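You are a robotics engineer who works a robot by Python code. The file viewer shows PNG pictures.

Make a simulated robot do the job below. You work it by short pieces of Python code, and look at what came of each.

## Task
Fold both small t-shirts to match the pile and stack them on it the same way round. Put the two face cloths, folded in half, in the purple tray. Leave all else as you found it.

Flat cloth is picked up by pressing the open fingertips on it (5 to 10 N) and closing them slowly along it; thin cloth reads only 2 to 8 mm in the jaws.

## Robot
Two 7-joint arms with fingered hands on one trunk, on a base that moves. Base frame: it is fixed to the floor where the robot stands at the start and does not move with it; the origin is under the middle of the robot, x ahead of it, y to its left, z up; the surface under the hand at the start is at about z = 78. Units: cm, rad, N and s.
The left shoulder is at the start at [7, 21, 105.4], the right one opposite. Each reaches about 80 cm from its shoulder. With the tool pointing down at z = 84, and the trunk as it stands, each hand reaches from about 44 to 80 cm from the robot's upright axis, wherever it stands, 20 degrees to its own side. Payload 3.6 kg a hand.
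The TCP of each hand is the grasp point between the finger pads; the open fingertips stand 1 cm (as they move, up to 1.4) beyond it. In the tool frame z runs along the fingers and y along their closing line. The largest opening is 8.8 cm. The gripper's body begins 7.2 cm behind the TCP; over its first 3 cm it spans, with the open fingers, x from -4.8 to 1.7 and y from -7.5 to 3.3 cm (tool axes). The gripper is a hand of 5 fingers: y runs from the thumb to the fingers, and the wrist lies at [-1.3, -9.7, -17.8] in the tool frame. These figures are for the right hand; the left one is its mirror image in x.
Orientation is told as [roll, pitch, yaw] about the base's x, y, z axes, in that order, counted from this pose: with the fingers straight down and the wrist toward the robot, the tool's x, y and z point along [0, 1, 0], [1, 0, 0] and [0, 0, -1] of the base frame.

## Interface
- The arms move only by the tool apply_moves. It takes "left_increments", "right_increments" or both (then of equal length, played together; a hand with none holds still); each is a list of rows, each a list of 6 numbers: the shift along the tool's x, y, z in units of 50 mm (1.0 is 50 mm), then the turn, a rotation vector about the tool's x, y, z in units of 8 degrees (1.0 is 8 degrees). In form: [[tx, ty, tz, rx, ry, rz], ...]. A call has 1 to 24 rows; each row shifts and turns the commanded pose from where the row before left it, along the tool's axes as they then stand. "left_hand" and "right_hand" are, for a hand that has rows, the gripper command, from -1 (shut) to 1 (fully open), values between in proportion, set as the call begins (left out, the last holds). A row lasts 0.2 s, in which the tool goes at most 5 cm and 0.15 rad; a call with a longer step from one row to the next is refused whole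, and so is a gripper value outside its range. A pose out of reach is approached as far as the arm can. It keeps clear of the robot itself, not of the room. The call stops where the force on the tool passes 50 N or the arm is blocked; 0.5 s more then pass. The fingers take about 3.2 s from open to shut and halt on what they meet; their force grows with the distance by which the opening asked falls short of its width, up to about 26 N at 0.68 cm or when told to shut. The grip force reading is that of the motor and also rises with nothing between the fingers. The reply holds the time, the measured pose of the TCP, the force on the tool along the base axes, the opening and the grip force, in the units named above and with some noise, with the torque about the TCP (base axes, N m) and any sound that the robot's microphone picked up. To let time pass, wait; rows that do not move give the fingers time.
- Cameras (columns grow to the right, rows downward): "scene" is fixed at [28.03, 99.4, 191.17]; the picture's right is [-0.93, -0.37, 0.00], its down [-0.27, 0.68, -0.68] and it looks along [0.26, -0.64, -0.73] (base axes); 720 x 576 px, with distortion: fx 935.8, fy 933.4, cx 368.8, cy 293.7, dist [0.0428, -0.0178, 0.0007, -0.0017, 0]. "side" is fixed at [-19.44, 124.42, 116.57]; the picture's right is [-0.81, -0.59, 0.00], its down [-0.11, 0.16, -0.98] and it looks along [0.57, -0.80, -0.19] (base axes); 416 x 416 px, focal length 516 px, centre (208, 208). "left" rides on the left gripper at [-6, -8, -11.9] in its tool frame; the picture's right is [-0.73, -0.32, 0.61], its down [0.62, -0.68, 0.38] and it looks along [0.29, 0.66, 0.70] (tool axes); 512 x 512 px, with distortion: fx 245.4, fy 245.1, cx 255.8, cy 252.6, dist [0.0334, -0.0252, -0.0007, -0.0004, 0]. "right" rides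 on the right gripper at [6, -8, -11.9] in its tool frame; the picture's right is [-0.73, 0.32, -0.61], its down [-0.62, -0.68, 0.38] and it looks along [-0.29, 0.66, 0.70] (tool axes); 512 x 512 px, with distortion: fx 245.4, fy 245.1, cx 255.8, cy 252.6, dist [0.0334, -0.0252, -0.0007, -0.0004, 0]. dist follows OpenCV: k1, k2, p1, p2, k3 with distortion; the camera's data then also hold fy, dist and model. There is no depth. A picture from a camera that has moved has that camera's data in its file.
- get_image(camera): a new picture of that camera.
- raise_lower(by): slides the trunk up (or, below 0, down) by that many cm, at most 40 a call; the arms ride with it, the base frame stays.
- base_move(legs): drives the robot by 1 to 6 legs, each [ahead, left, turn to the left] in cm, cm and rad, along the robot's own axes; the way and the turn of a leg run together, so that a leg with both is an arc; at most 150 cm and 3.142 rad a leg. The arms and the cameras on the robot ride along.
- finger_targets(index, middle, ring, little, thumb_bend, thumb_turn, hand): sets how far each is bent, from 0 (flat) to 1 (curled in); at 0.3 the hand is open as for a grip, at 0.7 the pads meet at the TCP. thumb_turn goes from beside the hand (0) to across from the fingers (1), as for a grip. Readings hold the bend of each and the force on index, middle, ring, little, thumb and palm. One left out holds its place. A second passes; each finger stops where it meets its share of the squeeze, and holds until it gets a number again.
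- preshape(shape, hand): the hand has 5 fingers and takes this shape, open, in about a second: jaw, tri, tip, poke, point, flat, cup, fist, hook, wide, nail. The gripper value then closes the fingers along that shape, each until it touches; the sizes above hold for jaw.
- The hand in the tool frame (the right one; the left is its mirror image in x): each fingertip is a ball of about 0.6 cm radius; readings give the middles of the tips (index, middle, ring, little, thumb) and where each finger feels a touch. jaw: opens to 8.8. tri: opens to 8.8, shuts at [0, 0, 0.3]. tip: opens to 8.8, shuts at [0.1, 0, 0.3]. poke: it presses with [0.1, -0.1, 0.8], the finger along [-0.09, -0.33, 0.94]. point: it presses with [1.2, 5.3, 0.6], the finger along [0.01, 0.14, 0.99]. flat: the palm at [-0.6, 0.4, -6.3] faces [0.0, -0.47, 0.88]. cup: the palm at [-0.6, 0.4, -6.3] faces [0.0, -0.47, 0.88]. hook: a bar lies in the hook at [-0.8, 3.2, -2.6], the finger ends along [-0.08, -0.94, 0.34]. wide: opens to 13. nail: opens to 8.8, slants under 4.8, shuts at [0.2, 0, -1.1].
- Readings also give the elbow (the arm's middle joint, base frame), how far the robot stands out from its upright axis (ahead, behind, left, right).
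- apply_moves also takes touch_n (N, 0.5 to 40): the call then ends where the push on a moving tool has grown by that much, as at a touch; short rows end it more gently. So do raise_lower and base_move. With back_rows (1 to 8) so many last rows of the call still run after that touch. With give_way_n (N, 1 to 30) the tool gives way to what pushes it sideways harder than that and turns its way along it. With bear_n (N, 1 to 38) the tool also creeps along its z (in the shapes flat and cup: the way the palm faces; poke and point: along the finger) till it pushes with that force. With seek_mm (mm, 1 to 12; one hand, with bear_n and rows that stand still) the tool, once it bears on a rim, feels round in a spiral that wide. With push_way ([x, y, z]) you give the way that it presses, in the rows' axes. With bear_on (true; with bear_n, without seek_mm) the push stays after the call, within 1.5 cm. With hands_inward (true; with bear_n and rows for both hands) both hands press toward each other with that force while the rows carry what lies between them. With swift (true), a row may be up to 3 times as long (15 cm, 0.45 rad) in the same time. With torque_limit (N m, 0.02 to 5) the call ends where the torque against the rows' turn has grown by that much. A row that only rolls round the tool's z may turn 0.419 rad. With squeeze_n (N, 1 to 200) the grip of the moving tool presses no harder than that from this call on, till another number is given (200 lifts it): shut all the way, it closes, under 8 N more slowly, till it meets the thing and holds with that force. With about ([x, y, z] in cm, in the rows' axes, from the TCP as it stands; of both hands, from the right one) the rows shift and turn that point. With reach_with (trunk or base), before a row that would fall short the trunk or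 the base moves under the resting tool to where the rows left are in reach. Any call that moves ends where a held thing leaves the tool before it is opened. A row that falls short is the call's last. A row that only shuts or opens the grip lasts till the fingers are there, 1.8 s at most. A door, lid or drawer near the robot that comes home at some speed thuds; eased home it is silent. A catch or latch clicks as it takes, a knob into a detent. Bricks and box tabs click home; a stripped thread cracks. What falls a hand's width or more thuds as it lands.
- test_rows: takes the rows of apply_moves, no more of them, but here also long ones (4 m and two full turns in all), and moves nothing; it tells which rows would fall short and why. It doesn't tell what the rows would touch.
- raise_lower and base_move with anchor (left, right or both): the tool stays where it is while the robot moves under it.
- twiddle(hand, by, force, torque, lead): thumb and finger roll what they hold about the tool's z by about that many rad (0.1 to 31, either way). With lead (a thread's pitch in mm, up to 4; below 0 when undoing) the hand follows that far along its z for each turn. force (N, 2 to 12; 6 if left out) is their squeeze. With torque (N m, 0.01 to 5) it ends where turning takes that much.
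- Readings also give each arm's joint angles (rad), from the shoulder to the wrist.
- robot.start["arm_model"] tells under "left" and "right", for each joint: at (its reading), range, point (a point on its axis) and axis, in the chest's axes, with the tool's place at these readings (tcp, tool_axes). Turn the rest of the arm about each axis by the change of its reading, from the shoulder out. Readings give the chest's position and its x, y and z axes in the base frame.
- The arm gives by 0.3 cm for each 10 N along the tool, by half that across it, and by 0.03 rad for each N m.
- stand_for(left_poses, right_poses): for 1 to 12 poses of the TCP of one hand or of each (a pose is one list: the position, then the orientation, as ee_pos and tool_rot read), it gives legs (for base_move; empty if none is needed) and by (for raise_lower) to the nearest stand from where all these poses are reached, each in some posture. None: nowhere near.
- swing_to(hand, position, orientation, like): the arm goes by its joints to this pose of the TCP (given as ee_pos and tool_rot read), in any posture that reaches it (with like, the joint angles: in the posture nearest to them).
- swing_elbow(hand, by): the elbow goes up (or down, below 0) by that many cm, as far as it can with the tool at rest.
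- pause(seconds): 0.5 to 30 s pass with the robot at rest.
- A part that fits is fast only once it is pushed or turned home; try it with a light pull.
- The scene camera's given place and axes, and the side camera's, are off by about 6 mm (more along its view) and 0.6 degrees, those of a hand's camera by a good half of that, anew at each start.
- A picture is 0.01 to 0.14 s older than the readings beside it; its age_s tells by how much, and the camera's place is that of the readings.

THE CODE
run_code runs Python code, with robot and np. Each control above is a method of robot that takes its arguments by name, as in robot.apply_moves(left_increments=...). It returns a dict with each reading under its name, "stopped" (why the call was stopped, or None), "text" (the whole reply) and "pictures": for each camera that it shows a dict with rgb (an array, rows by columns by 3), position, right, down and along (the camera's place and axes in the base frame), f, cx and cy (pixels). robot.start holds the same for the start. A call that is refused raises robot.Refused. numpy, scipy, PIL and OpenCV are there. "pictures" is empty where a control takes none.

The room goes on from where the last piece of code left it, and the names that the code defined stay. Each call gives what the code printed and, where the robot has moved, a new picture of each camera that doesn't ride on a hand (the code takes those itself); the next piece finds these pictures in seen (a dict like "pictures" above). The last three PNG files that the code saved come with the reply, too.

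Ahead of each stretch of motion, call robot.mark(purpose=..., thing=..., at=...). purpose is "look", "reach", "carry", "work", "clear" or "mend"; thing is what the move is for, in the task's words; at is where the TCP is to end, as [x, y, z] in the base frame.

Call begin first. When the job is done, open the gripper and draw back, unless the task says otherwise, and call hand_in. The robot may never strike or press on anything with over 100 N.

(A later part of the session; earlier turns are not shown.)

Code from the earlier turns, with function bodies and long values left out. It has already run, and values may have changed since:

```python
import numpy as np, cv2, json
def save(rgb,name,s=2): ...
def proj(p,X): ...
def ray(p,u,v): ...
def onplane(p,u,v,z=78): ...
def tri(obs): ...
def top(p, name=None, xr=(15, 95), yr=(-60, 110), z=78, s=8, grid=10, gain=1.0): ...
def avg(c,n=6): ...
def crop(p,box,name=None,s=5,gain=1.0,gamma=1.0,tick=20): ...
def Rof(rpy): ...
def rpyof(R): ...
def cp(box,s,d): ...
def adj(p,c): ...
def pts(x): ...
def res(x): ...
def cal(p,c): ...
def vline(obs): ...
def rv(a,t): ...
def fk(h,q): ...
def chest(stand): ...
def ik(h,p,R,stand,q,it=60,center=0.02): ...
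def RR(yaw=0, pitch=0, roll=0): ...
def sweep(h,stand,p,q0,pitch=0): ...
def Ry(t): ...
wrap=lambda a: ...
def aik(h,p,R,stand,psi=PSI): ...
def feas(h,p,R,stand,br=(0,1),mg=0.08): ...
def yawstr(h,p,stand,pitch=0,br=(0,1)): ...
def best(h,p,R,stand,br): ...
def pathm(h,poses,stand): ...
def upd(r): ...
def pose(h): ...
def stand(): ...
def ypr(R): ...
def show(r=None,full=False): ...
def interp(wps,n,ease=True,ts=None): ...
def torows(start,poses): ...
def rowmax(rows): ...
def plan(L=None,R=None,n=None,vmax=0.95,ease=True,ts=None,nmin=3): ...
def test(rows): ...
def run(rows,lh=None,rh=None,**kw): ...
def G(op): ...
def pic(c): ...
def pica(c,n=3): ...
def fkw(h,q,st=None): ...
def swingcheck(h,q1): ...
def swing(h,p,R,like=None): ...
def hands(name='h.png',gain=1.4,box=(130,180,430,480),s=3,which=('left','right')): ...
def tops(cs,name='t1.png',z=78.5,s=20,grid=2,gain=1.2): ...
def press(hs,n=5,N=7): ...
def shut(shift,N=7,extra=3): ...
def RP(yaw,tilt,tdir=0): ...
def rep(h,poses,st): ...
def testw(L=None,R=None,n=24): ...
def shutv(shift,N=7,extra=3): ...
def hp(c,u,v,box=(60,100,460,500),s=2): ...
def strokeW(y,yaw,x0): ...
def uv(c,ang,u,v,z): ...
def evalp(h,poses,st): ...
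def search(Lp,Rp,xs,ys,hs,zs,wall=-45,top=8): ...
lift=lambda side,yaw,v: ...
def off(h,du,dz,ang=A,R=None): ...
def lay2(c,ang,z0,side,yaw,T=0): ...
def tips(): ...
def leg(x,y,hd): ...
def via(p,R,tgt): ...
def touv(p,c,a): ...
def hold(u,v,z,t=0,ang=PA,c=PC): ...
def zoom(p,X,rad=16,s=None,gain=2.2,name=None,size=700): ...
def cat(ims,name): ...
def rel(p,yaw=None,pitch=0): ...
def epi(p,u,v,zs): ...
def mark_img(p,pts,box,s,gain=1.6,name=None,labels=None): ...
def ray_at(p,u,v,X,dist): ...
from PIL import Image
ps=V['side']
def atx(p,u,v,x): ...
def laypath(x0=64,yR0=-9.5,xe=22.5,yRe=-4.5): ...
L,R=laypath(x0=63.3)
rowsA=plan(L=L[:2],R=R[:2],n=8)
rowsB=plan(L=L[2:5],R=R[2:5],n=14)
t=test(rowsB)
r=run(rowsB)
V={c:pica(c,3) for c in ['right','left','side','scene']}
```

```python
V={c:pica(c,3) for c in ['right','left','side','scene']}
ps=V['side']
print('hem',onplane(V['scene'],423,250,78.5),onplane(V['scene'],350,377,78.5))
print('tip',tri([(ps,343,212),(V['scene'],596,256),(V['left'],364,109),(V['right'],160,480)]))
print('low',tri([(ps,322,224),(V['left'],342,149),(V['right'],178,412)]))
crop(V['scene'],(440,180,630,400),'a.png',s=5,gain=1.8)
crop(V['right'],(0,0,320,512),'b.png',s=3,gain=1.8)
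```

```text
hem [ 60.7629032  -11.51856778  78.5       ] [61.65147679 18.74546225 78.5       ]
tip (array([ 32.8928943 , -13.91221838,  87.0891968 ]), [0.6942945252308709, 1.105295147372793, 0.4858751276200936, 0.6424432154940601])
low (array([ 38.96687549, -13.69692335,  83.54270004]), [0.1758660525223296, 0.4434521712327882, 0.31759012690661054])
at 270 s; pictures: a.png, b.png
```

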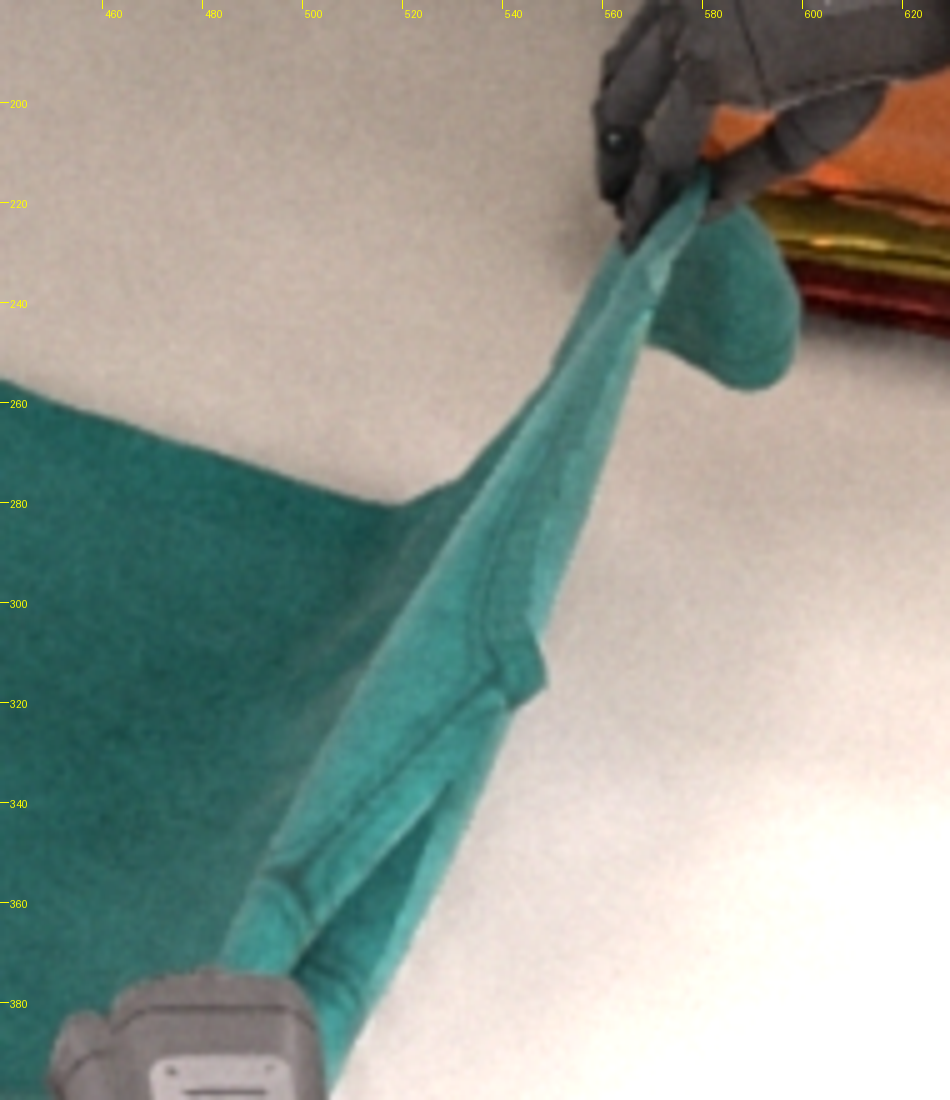

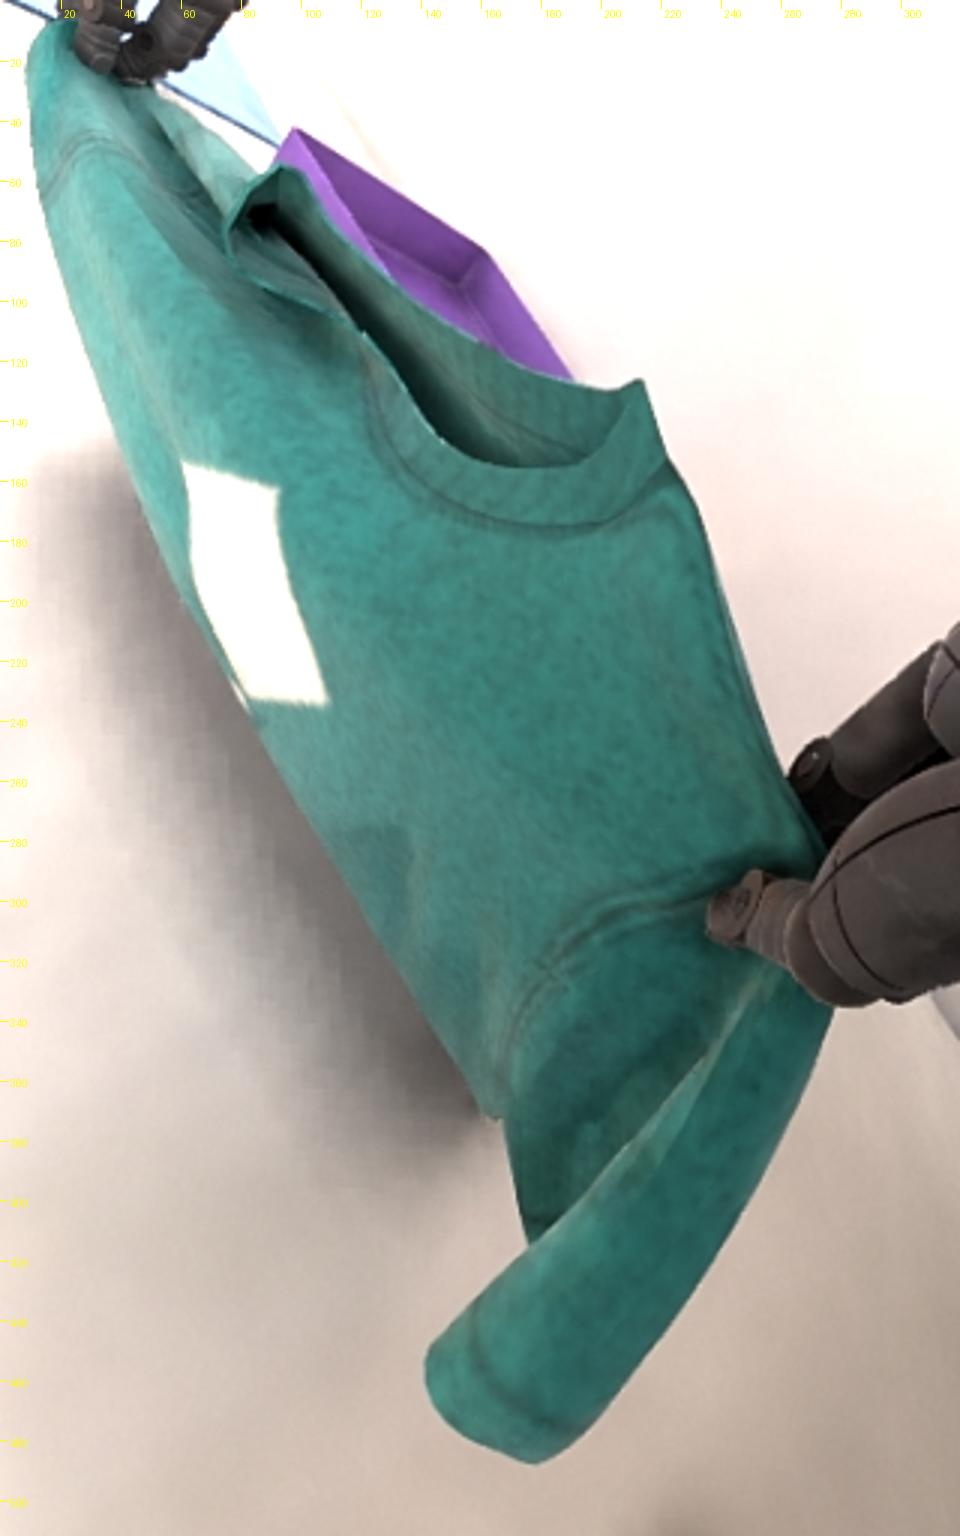

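```python
R2=[(np.array([33.5,-10.3,92]),RR(28,25,-11)),(np.array([30,-11,88.3]),RR(26,30,-16))]
L2=[(np.array([36.5,24.4,87.8]),RR(-66.4,25,0)),(np.array([33.8,23.7,85]),RR(-66.4,25,0))]
rows=plan(L=L2,R=R2,n=6); t=test(rows); print(t[:200]); assert 'short' not in t
r=run(rows); show(r)
V={c:pica(c,3) for c in ['right','left','side','scene']}
Image.fromarray(np.clip(np.hstack([V['left']['rgb'],V['right']['rgb']]).astype(float)*1.5,0,255).astype(np.uint8)).resize((1800,900),Image.LANCZOS).save('c.png')
crop(V['side'],(170,140,400,300),'b.png',s=5,gain=1.8)
crop(V['scene'],(440,200,670,460),'a.png',s=4,gain=1.8)
```

```text
6 rows: every row is in reach
left fingertips at the last pose, as now bent (base frame): [[33.4, 23.0, 84.8], [34.8, 23.5, 84.7], [35.9, 24.7, 84.9], [36.9, 25.4, 86.0], [33.6, 24.2, 84.4]]
right fingertips at the last pose, as now bent (base frame): [[30.2, -10.4, 87.9], [30.5, -11.9, 88.2], [30.6, -13.2, 88.8], [30.5, -14.3, 90.0], [29.7, -11.2, 88.0]]
every row is in reach
left fingertips at the last pose, as now bent (base frame): [[33.4, 23.0, 84.8], [34.8, 23.5, 84.7], [35.9, 24.7, 84.9], [36.9, 25.4, 86.0], [33.6, 24.2, 84.4]]
right fingertips 
l [33.8 23.7 85. ] [-66.7  24.9  -0.1] F [1.3, 1.0, 0.0] op 0.0 gf 26.1 ff [0.0, 0.1, 0.0, 0.0, 0.0, 0.0] q [0.4, 0.9, -1.19, 1.6, 2.43, -0.33, -1.8] el [10.0, 54.8, 113.7]
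r [ 29.9 -11.   88.3] [ 26.2  30.  -16.1] F [0.8, -1.7, -0.5] op 0.0 gf 26.0 ff [0.0, 0.0, 0.0, 0.0, 0.0, 0.0] q [0.02, 1.08, -1.14, 2.0, -1.12, -0.78, 1.73] el [0.3, -35.1, 116.1]
t 271.7 stand [-6.9500e+00  1.1900e+01 -1.8000e-02  1.3289e+02]
at 272 s; pictures: scene, side, c.png, b.png, a.png
```

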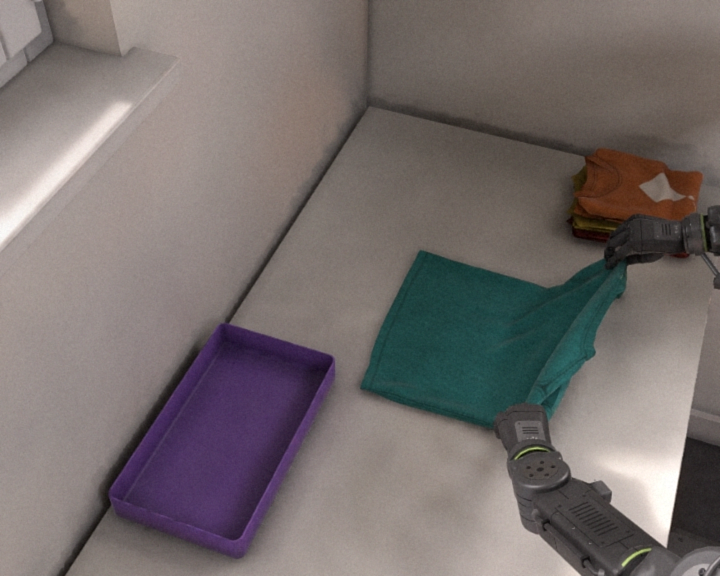

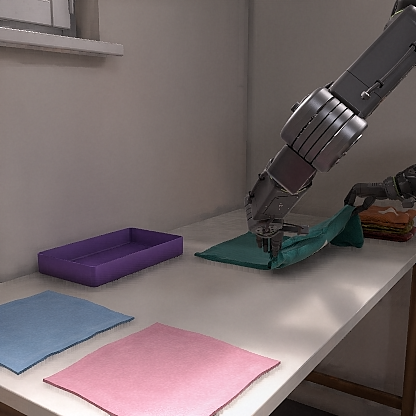

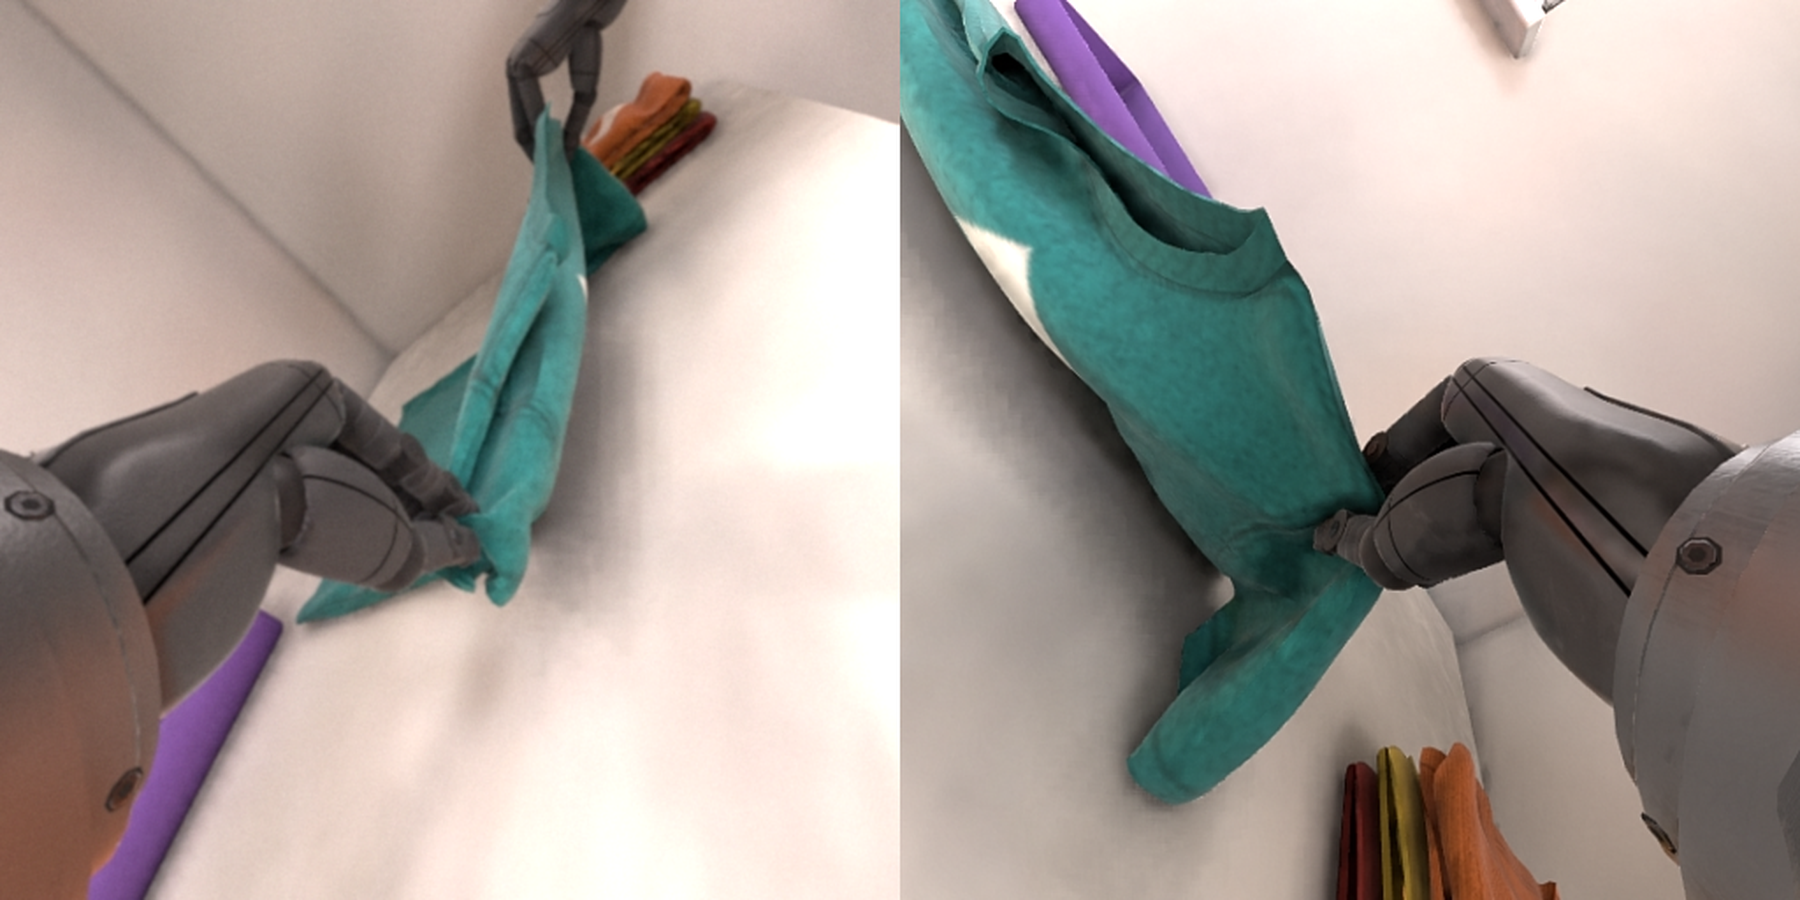

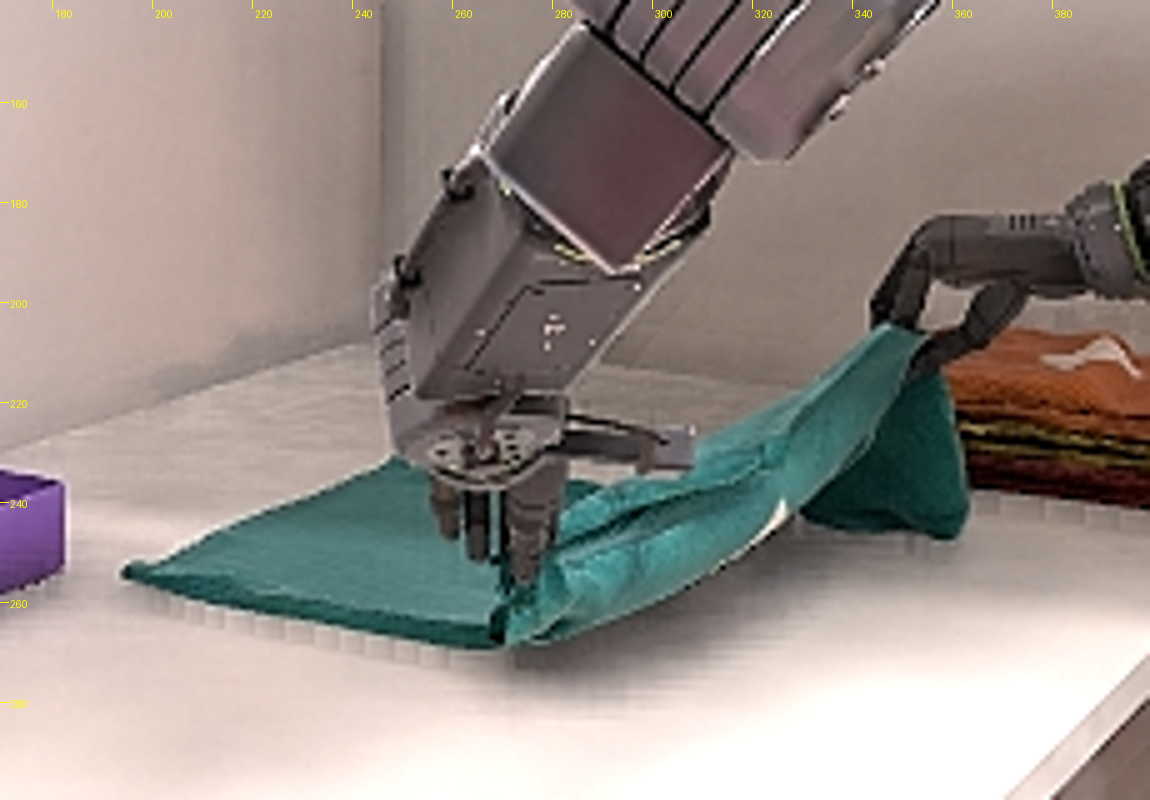

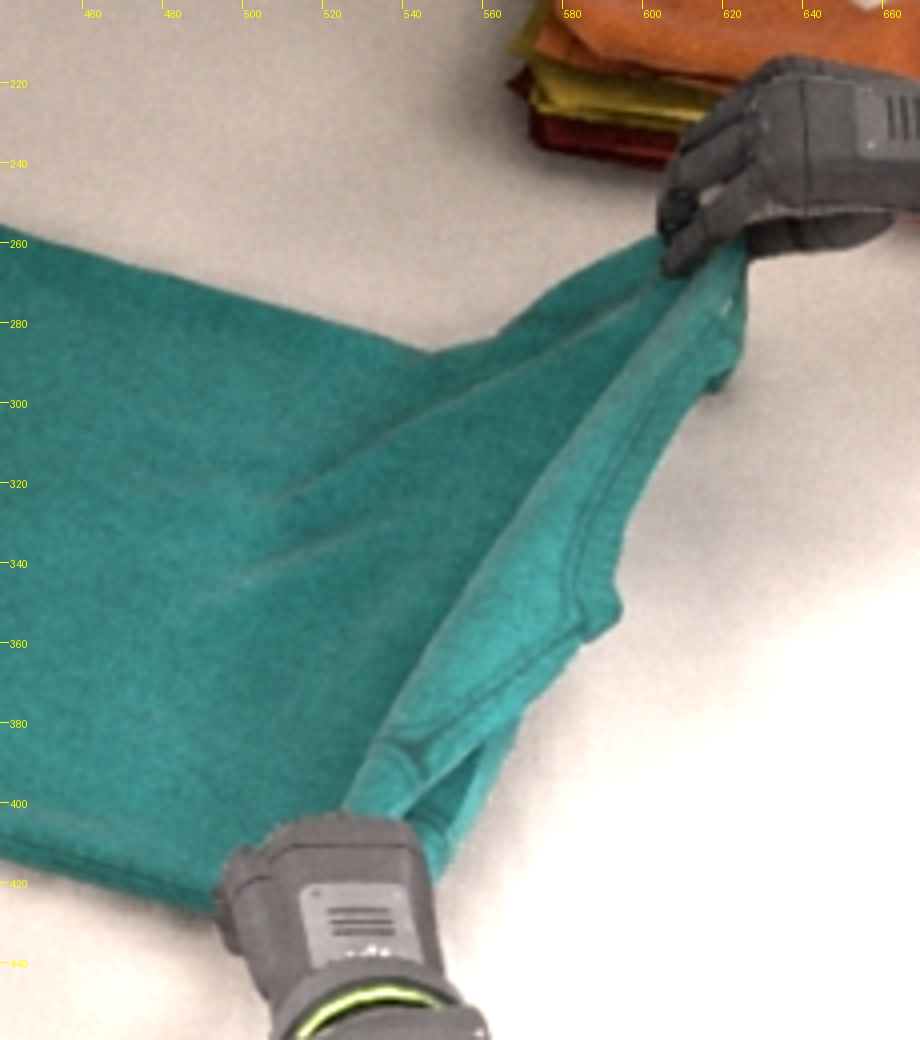

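```python
pr=V['right']; k=512/900
for u,v in [(1232,597),(1186,640),(1180,690),(1130,760),(1150,795),(1180,803),(1215,785)]:
    print((u,v),onplane(pr,(u-900)*k,v*k,78.5).round(1))
print(onplane(V['side'],360,247,78.5),onplane(V['side'],340,245,78.5))
print('hem',onplane(V['scene'],420,250,78.5),onplane(V['scene'],360,388,78.5))
crop(V['right'],(100,280,300,480),'b.png',s=6,gain=2.2)
```

```text
(1232, 597) [ 37.2 -13.   78.5]
(1186, 640) [ 32.5 -12.6  78.5]
(1180, 690) [ 30.7 -13.9  78.5]
(1130, 760) [ 27.4 -13.9  78.5]
(1150, 795) [ 27.3 -15.3  78.5]
(1180, 803) [ 28.  -16.4  78.5]
(1215, 785) [ 29.6 -17.4  78.5]
[ 27.27197809 -13.69725238  78.5       ] [ 32.63361871 -12.54213331  78.5       ]
hem [ 61.23970406 -11.31885413  78.5       ] [59.45395033 20.09248216 78.5       ]
at 272 s; pictures: b.png
```

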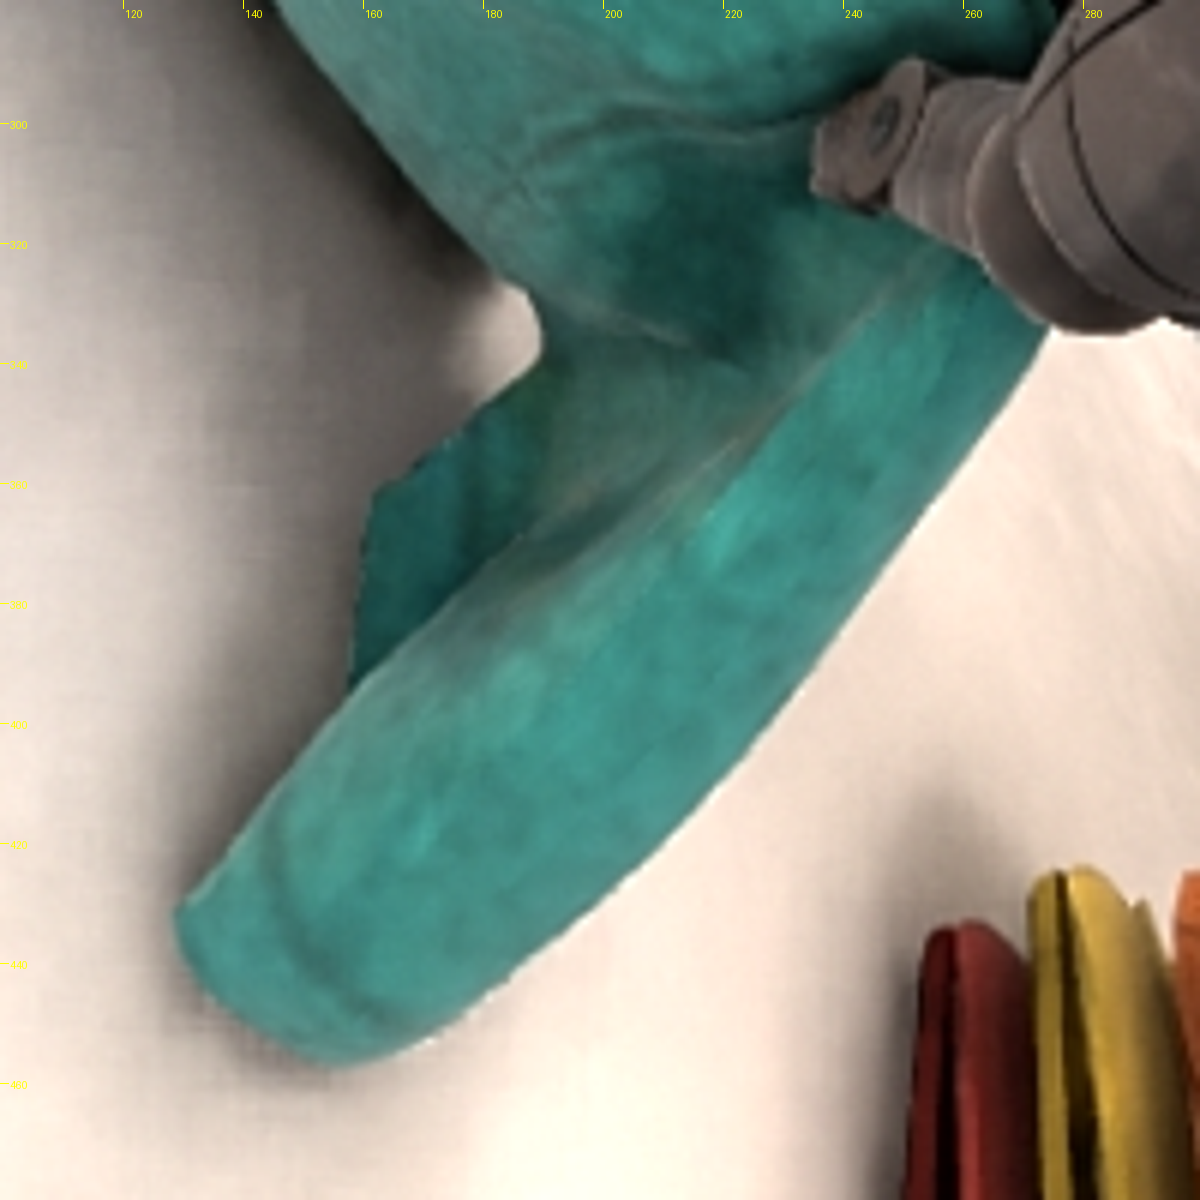

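```python
R2=[(np.array([27.8,-7.5,87]),RR(26,31,-16)),(np.array([24.8,-5,84.5]),RR(26,32,-16))]
L2=[(np.array([33,27,84]),RR(-66.4,25,0)),(np.array([31.6,29.4,82.5]),RR(-66.4,25,0))]
rows=plan(L=L2,R=R2,n=7); t=test(rows); print(t[:200]); assert 'short' not in t
r=run(rows); show(r)
V={c:pica(c,3) for c in ['right','left','side','scene']}
Image.fromarray(np.clip(np.hstack([V['left']['rgb'],V['right']['rgb']]).astype(float)*1.5,0,255).astype(np.uint8)).resize((1800,900),Image.LANCZOS).save('c.png')
crop(V['side'],(170,140,400,300),'b.png',s=5,gain=1.8)
crop(V['scene'],(440,220,690,480),'a.png',s=4,gain=1.8)
```

```text
7 rows: every row is in reach
left fingertips at the last pose, as now bent (base frame): [[31.3, 28.7, 82.3], [32.7, 29.2, 82.2], [33.7, 30.4, 82.3], [34.7, 31.1, 83.4], [31.4, 29.9, 81.9]]
right fingertips at the last pose, as now bent (base frame): [[25.1, -4.4, 84.1], [25.4, -5.8, 84.4], [25.5, -7.1, 85.0], [25.3, -8.3, 86.2], [24.7, -5.1, 84.3]]
every row is in reach
left fingertips at the last pose, as now bent (base frame): [[31.3, 28.7, 82.3], [32.7, 29.2, 82.2], [33.7, 30.4, 82.3], [34.7, 31.1, 83.4], [31.4, 29.9, 81.9]]
right fingertips 
l [31.6 29.4 82.5] [-66.4  25.3   0.1] F [0.8, 0.5, -0.1] op 0.0 gf 25.9 ff [0.0, 0.0, 0.0, 0.0, 0.1, 0.0] q [0.16, 0.91, -0.92, 1.49, 2.46, -0.52, -1.96] el [5.8, 55.4, 112.7]
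r [24.8 -5.  84.6] [ 25.8  31.8 -15.9] F [1.5, -2.6, -0.4] op 0.0 gf 25.9 ff [0.1, 0.1, 0.1, 0.0, 0.0, 0.0] q [-0.06, 0.89, -1.24, 1.9, -1.3, -0.92, 1.73] el [-1.4, -31.3, 111.4]
t 273.8 stand [-7.0100e+00  1.1930e+01 -1.8000e-02  1.3291e+02]
at 274 s; pictures: scene, side, c.png, b.png, a.png
```

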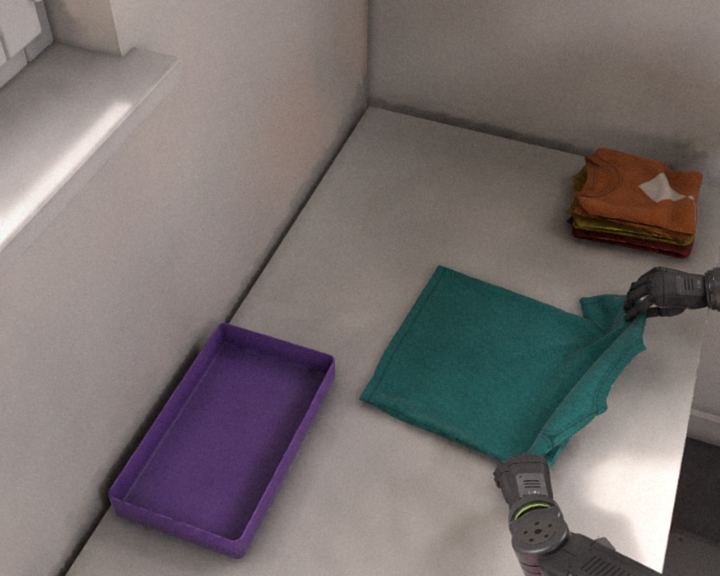

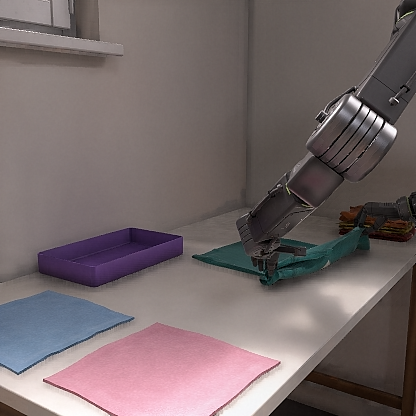

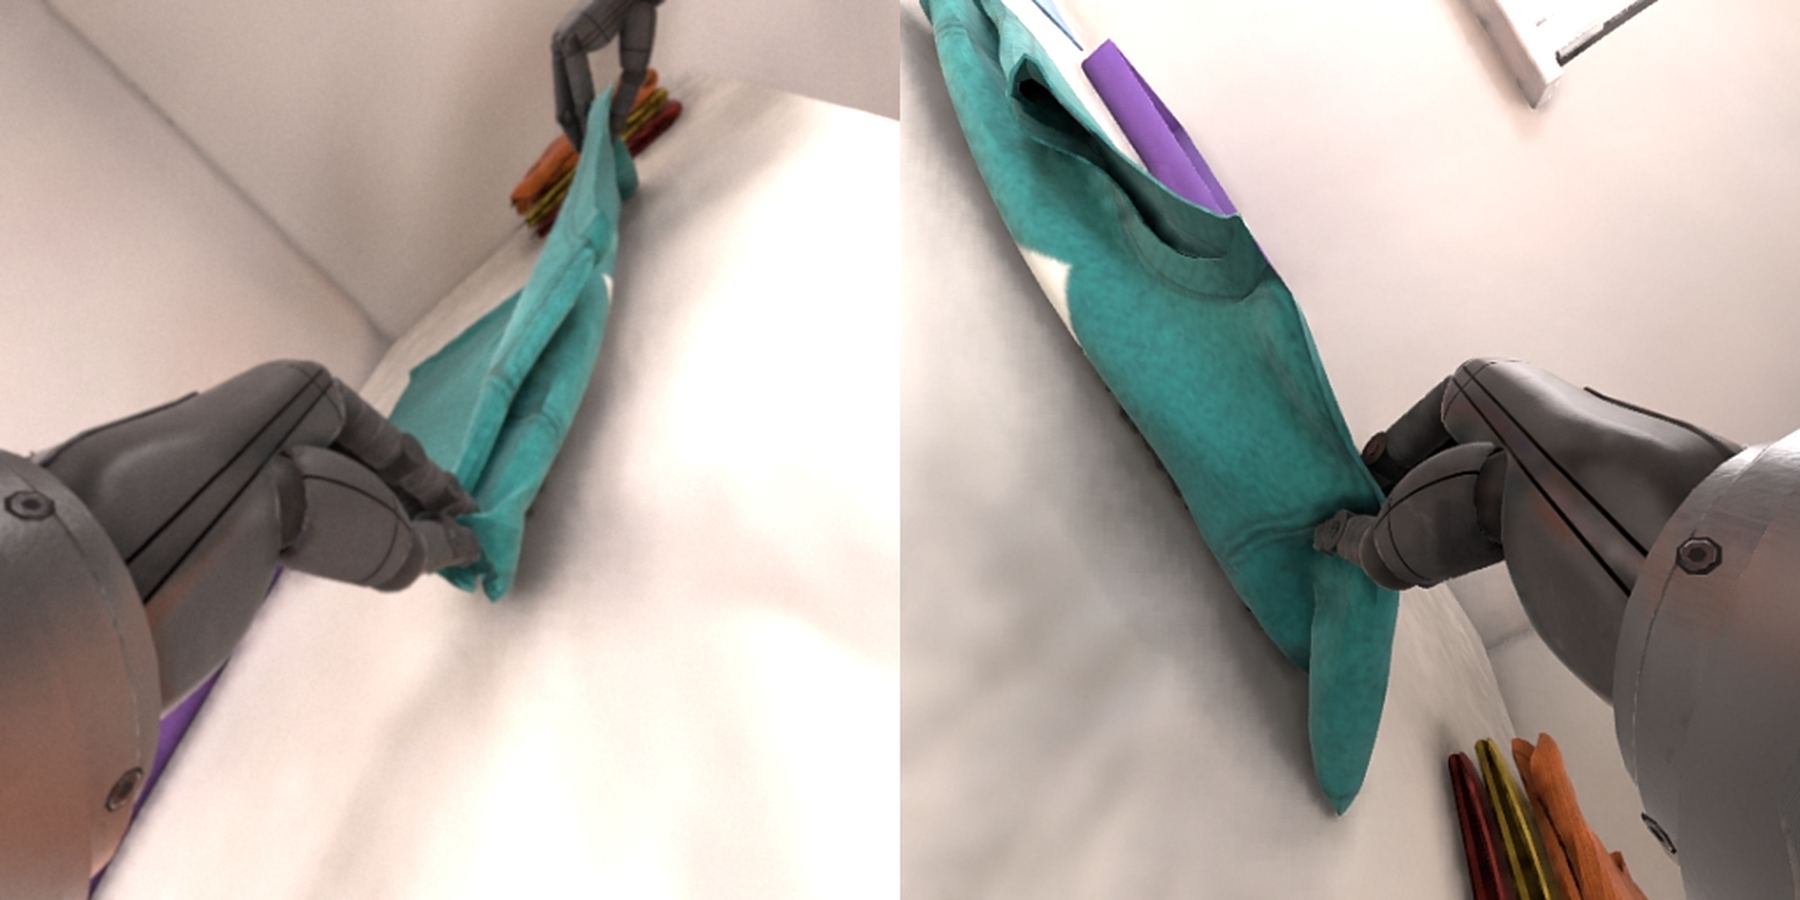

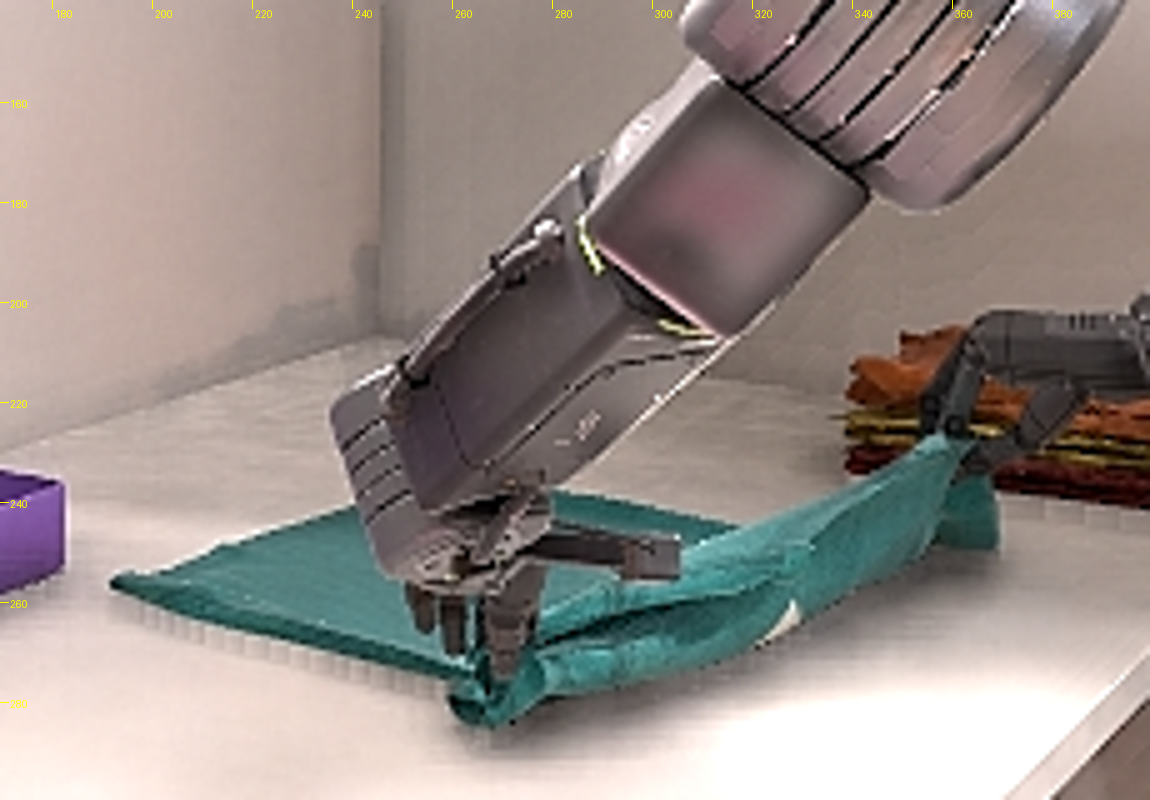

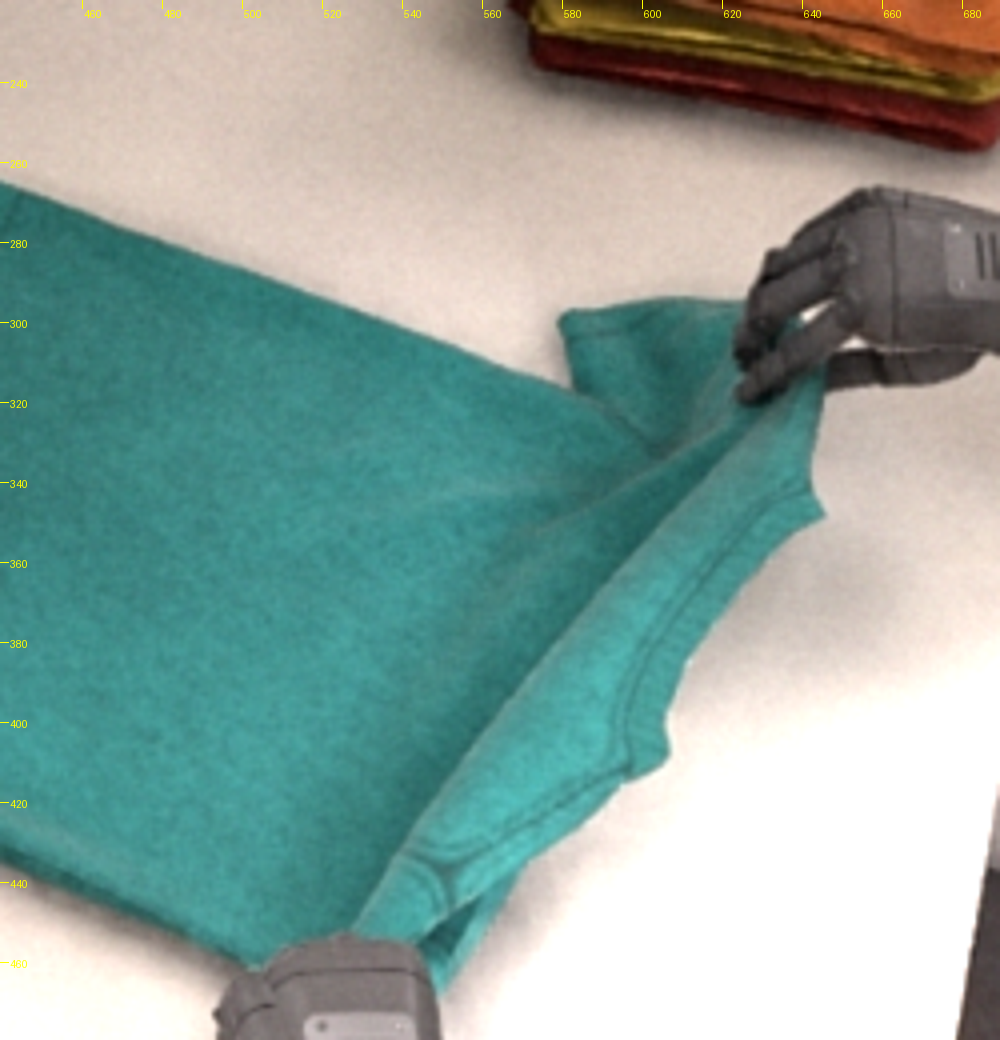

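```python
print('hem',onplane(V['scene'],440,265,78.5),onplane(V['scene'],360,399,78.5))
R2=[(np.array([21.8,-3.6,80.8]),RR(24,32,-16))]
L2=[(np.array([30.3,30.7,80.4]),RR(-72,22,0))]
rows=plan(L=L2,R=R2,n=5); t=test(rows); print(t[:400]); assert 'short' not in t
r=run(rows); show(r)
V={c:pica(c,3) for c in ['right','left','side','scene']}
Image.fromarray(np.clip(np.hstack([V['left']['rgb'],V['right']['rgb']]).astype(float)*1.5,0,255).astype(np.uint8)).resize((1800,900),Image.LANCZOS).save('c.png')
top(V['scene'],'a.png',xr=(10,66),yr=(-24,40),z=78.7,s=18,grid=4,gain=1.6)
```

```text
hem [56.86916725 -9.20661066 78.5       ] [58.67393785 21.98212215 78.5       ]
5 rows: every row is in reach
left fingertips at the last pose, as now bent (base frame): [[29.9, 30.0, 80.1], [31.3, 30.4, 80.1], [32.5, 31.5, 80.2], [33.5, 32.0, 81.3], [30.1, 31.2, 79.8]]
right fingertips at the last pose, as now bent (base frame): [[22.1, -3.0, 80.4], [22.3, -4.5, 80.6], [22.4, -5.8, 81.2], [22.2, -6.9, 82.4], [21.6, -3.8, 80.4]]
every row is in reach
left fingertips at the last pose, as now bent (base frame): [[29.9, 30.0, 80.1], [31.3, 30.4, 80.1], [32.5, 31.5, 80.2], [33.5, 32.0, 81.3], [30.1, 31.2, 79.8]]
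right fingertips at the last pose, as now bent (base frame): [[22.1, -3.0, 80.4], [22.3, -4.5, 80.6], [22.4, -5.8, 81.2], [22.2, -6.9, 82.4], [21.6, -3.8, 80.4]]
l [30.3 30.7 80.4] [-71.8  21.8  -0.2] F [0.7, -0.2, 0.3] op 0.0 gf 25.8 ff [0.0, 0.0, 0.1, 0.0, 0.0, 0.0] q [0.2, 0.9, -0.97, 1.41, 2.39, -0.6, -1.96] el [6.6, 55.1, 112.7]
r [21.8 -3.6 80.8] [ 24.2  32.1 -15.9] F [1.9, -2.5, 0.6] op 0.0 gf 26.1 ff [0.1, 0.0, 0.1, 0.0, 0.0, 0.0] q [-0.11, 0.78, -1.27, 1.75, -1.42, -0.98, 1.82] el [-2.8, -28.8, 109.2]
t 275.5 stand [-7.0200e+00  1.1940e+01 -1.8000e-02  1.3291e+02]
at 275 s; pictures: scene, side, c.png, a.png
```

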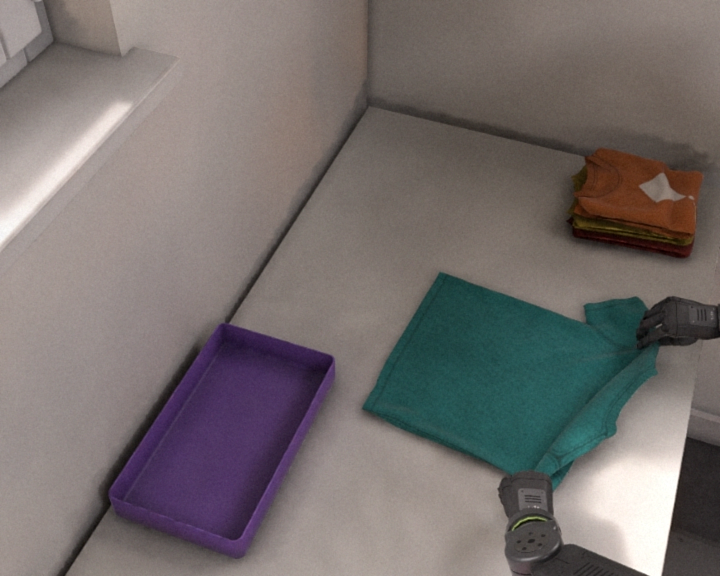

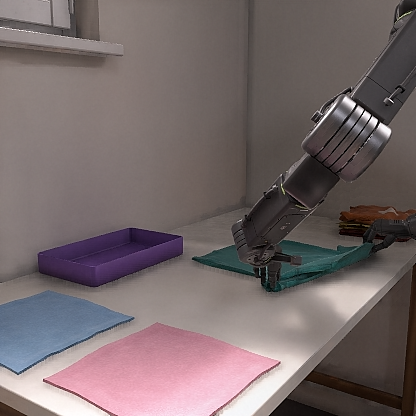

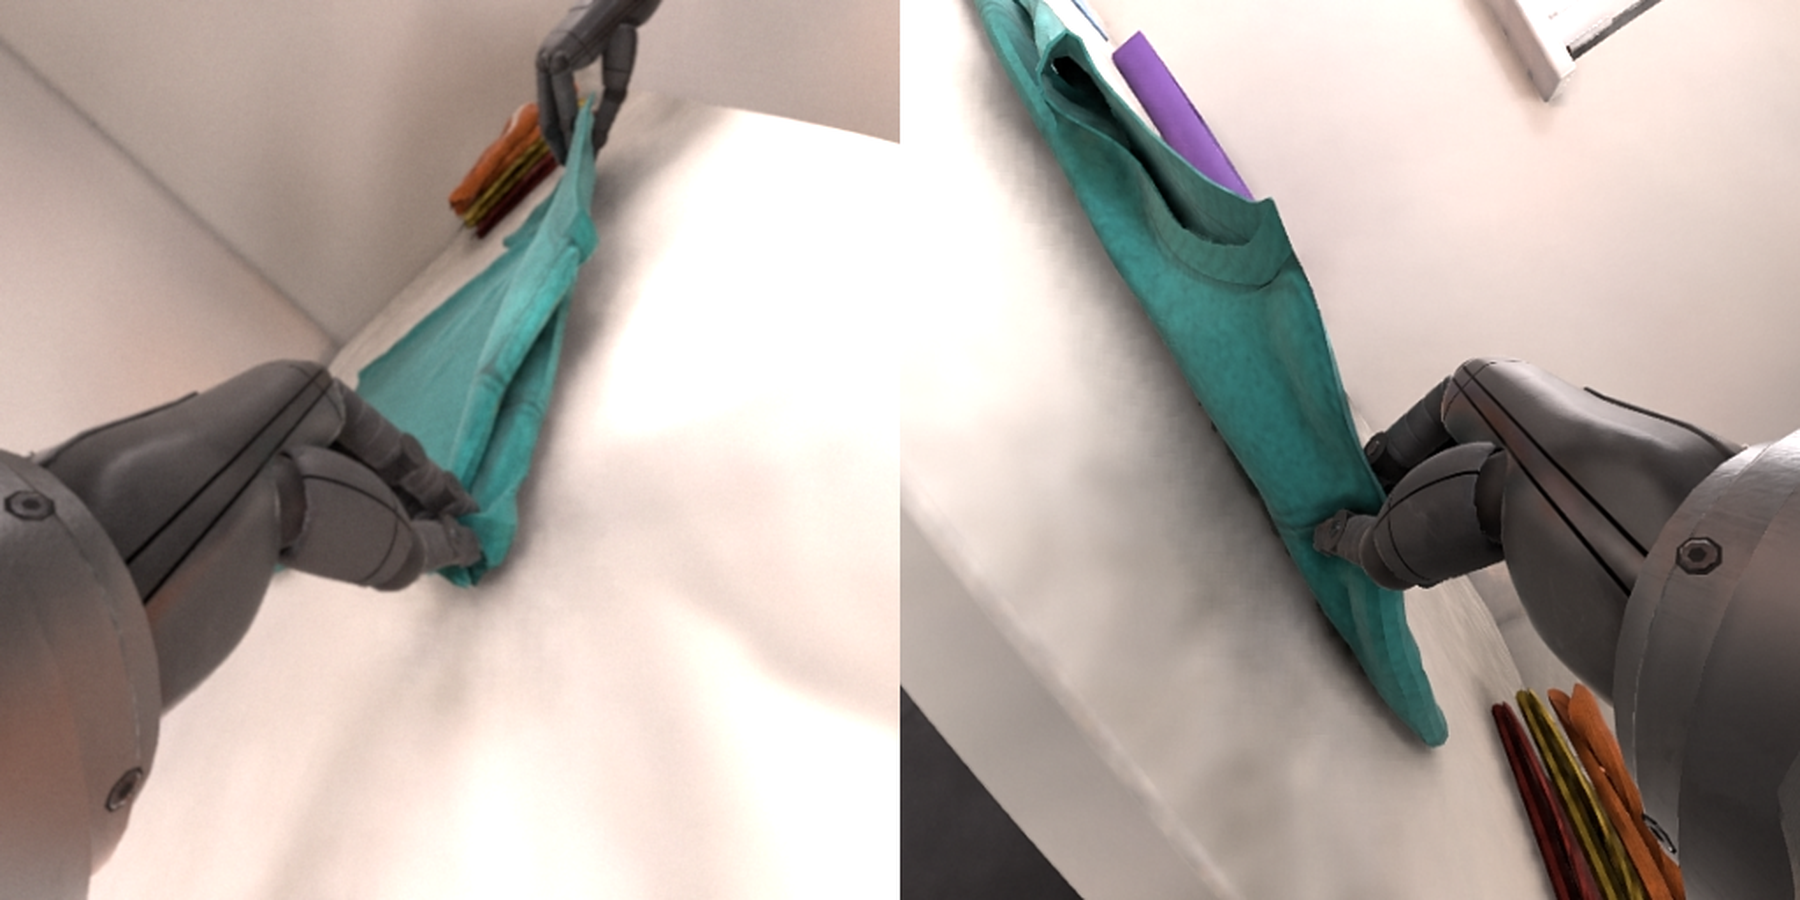

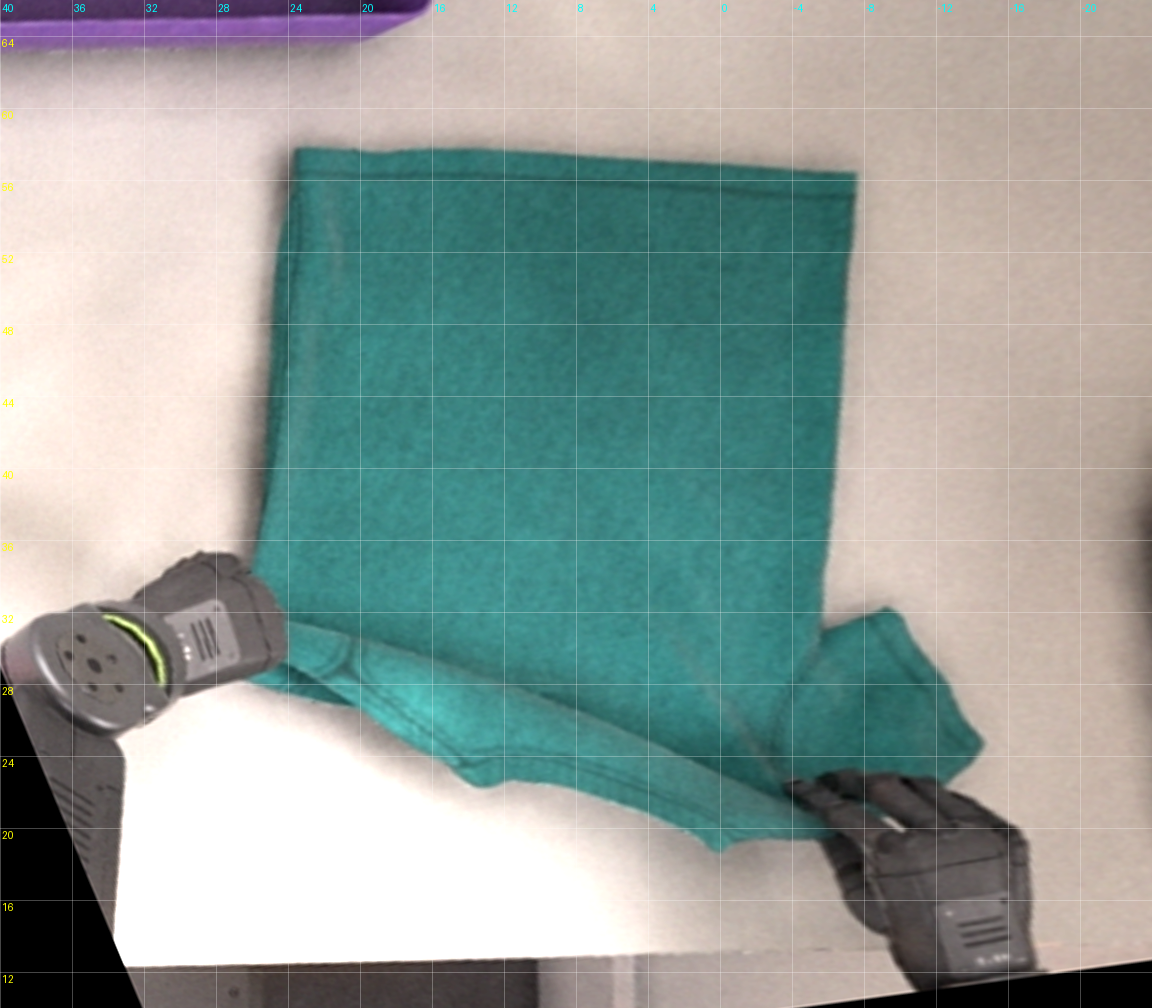

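```python
robot.mark(purpose='clear',thing='teal t-shirt',at=[24,3,91])
p,Rr=pose('right')
W=[(p+np.array([-0.3,0,0.4]),Rr),(p+np.array([-1.2,-0.3,1.4]),RR(24,28,-14)),(p+np.array([-2.2,0,5]),RR(24,20,-10)),(np.array([22.5,2,91]),RR(24,8,-3))]
rows=plan(R=W,n=12,ts=[0.3,0.5,0.7,1.0]); t=test(rows); print(t[:200]); assert 'short' not in t
r=run(rows,rh=G(4.4)); show(r)
V={c:pica(c,3) for c in ['right','left','side','scene']}
Image.fromarray(np.clip(np.hstack([V['left']['rgb'],V['right']['rgb']]).astype(float)*1.5,0,255).astype(np.uint8)).resize((1800,900),Image.LANCZOS).save('c.png')
top(V['scene'],'a.png',xr=(10,66),yr=(-24,40),z=78.7,s=18,grid=4,gain=1.6)
```

```text
Traceback (most recent call last):
  File "code92", line 5, in <module>
    rows=plan(R=W,n=12,ts=[0.3,0.5,0.7,1.0]); t=test(rows); print(t[:200]); assert 'short' not in t
  File "code12", line 48, in plan
    rows={h:torows(w[0],interp(w,k,ease,ts)) for h,w in W.items()}
                        ~~~~~~^^^^^^^^^^^^^
  File "code12", line 35, in interp
    pp=PchipInterpolator(ts,Pp)(s); rr=Slerp(ts,Rs)(s).as_matrix()
       ~~~~~~~~~~~~~~~~~^^^^^^^
ValueError: The length of `y` along `axis`=0 doesn't match the length of `x`
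at 275 s; pictures: none, as the robot has not moved
```

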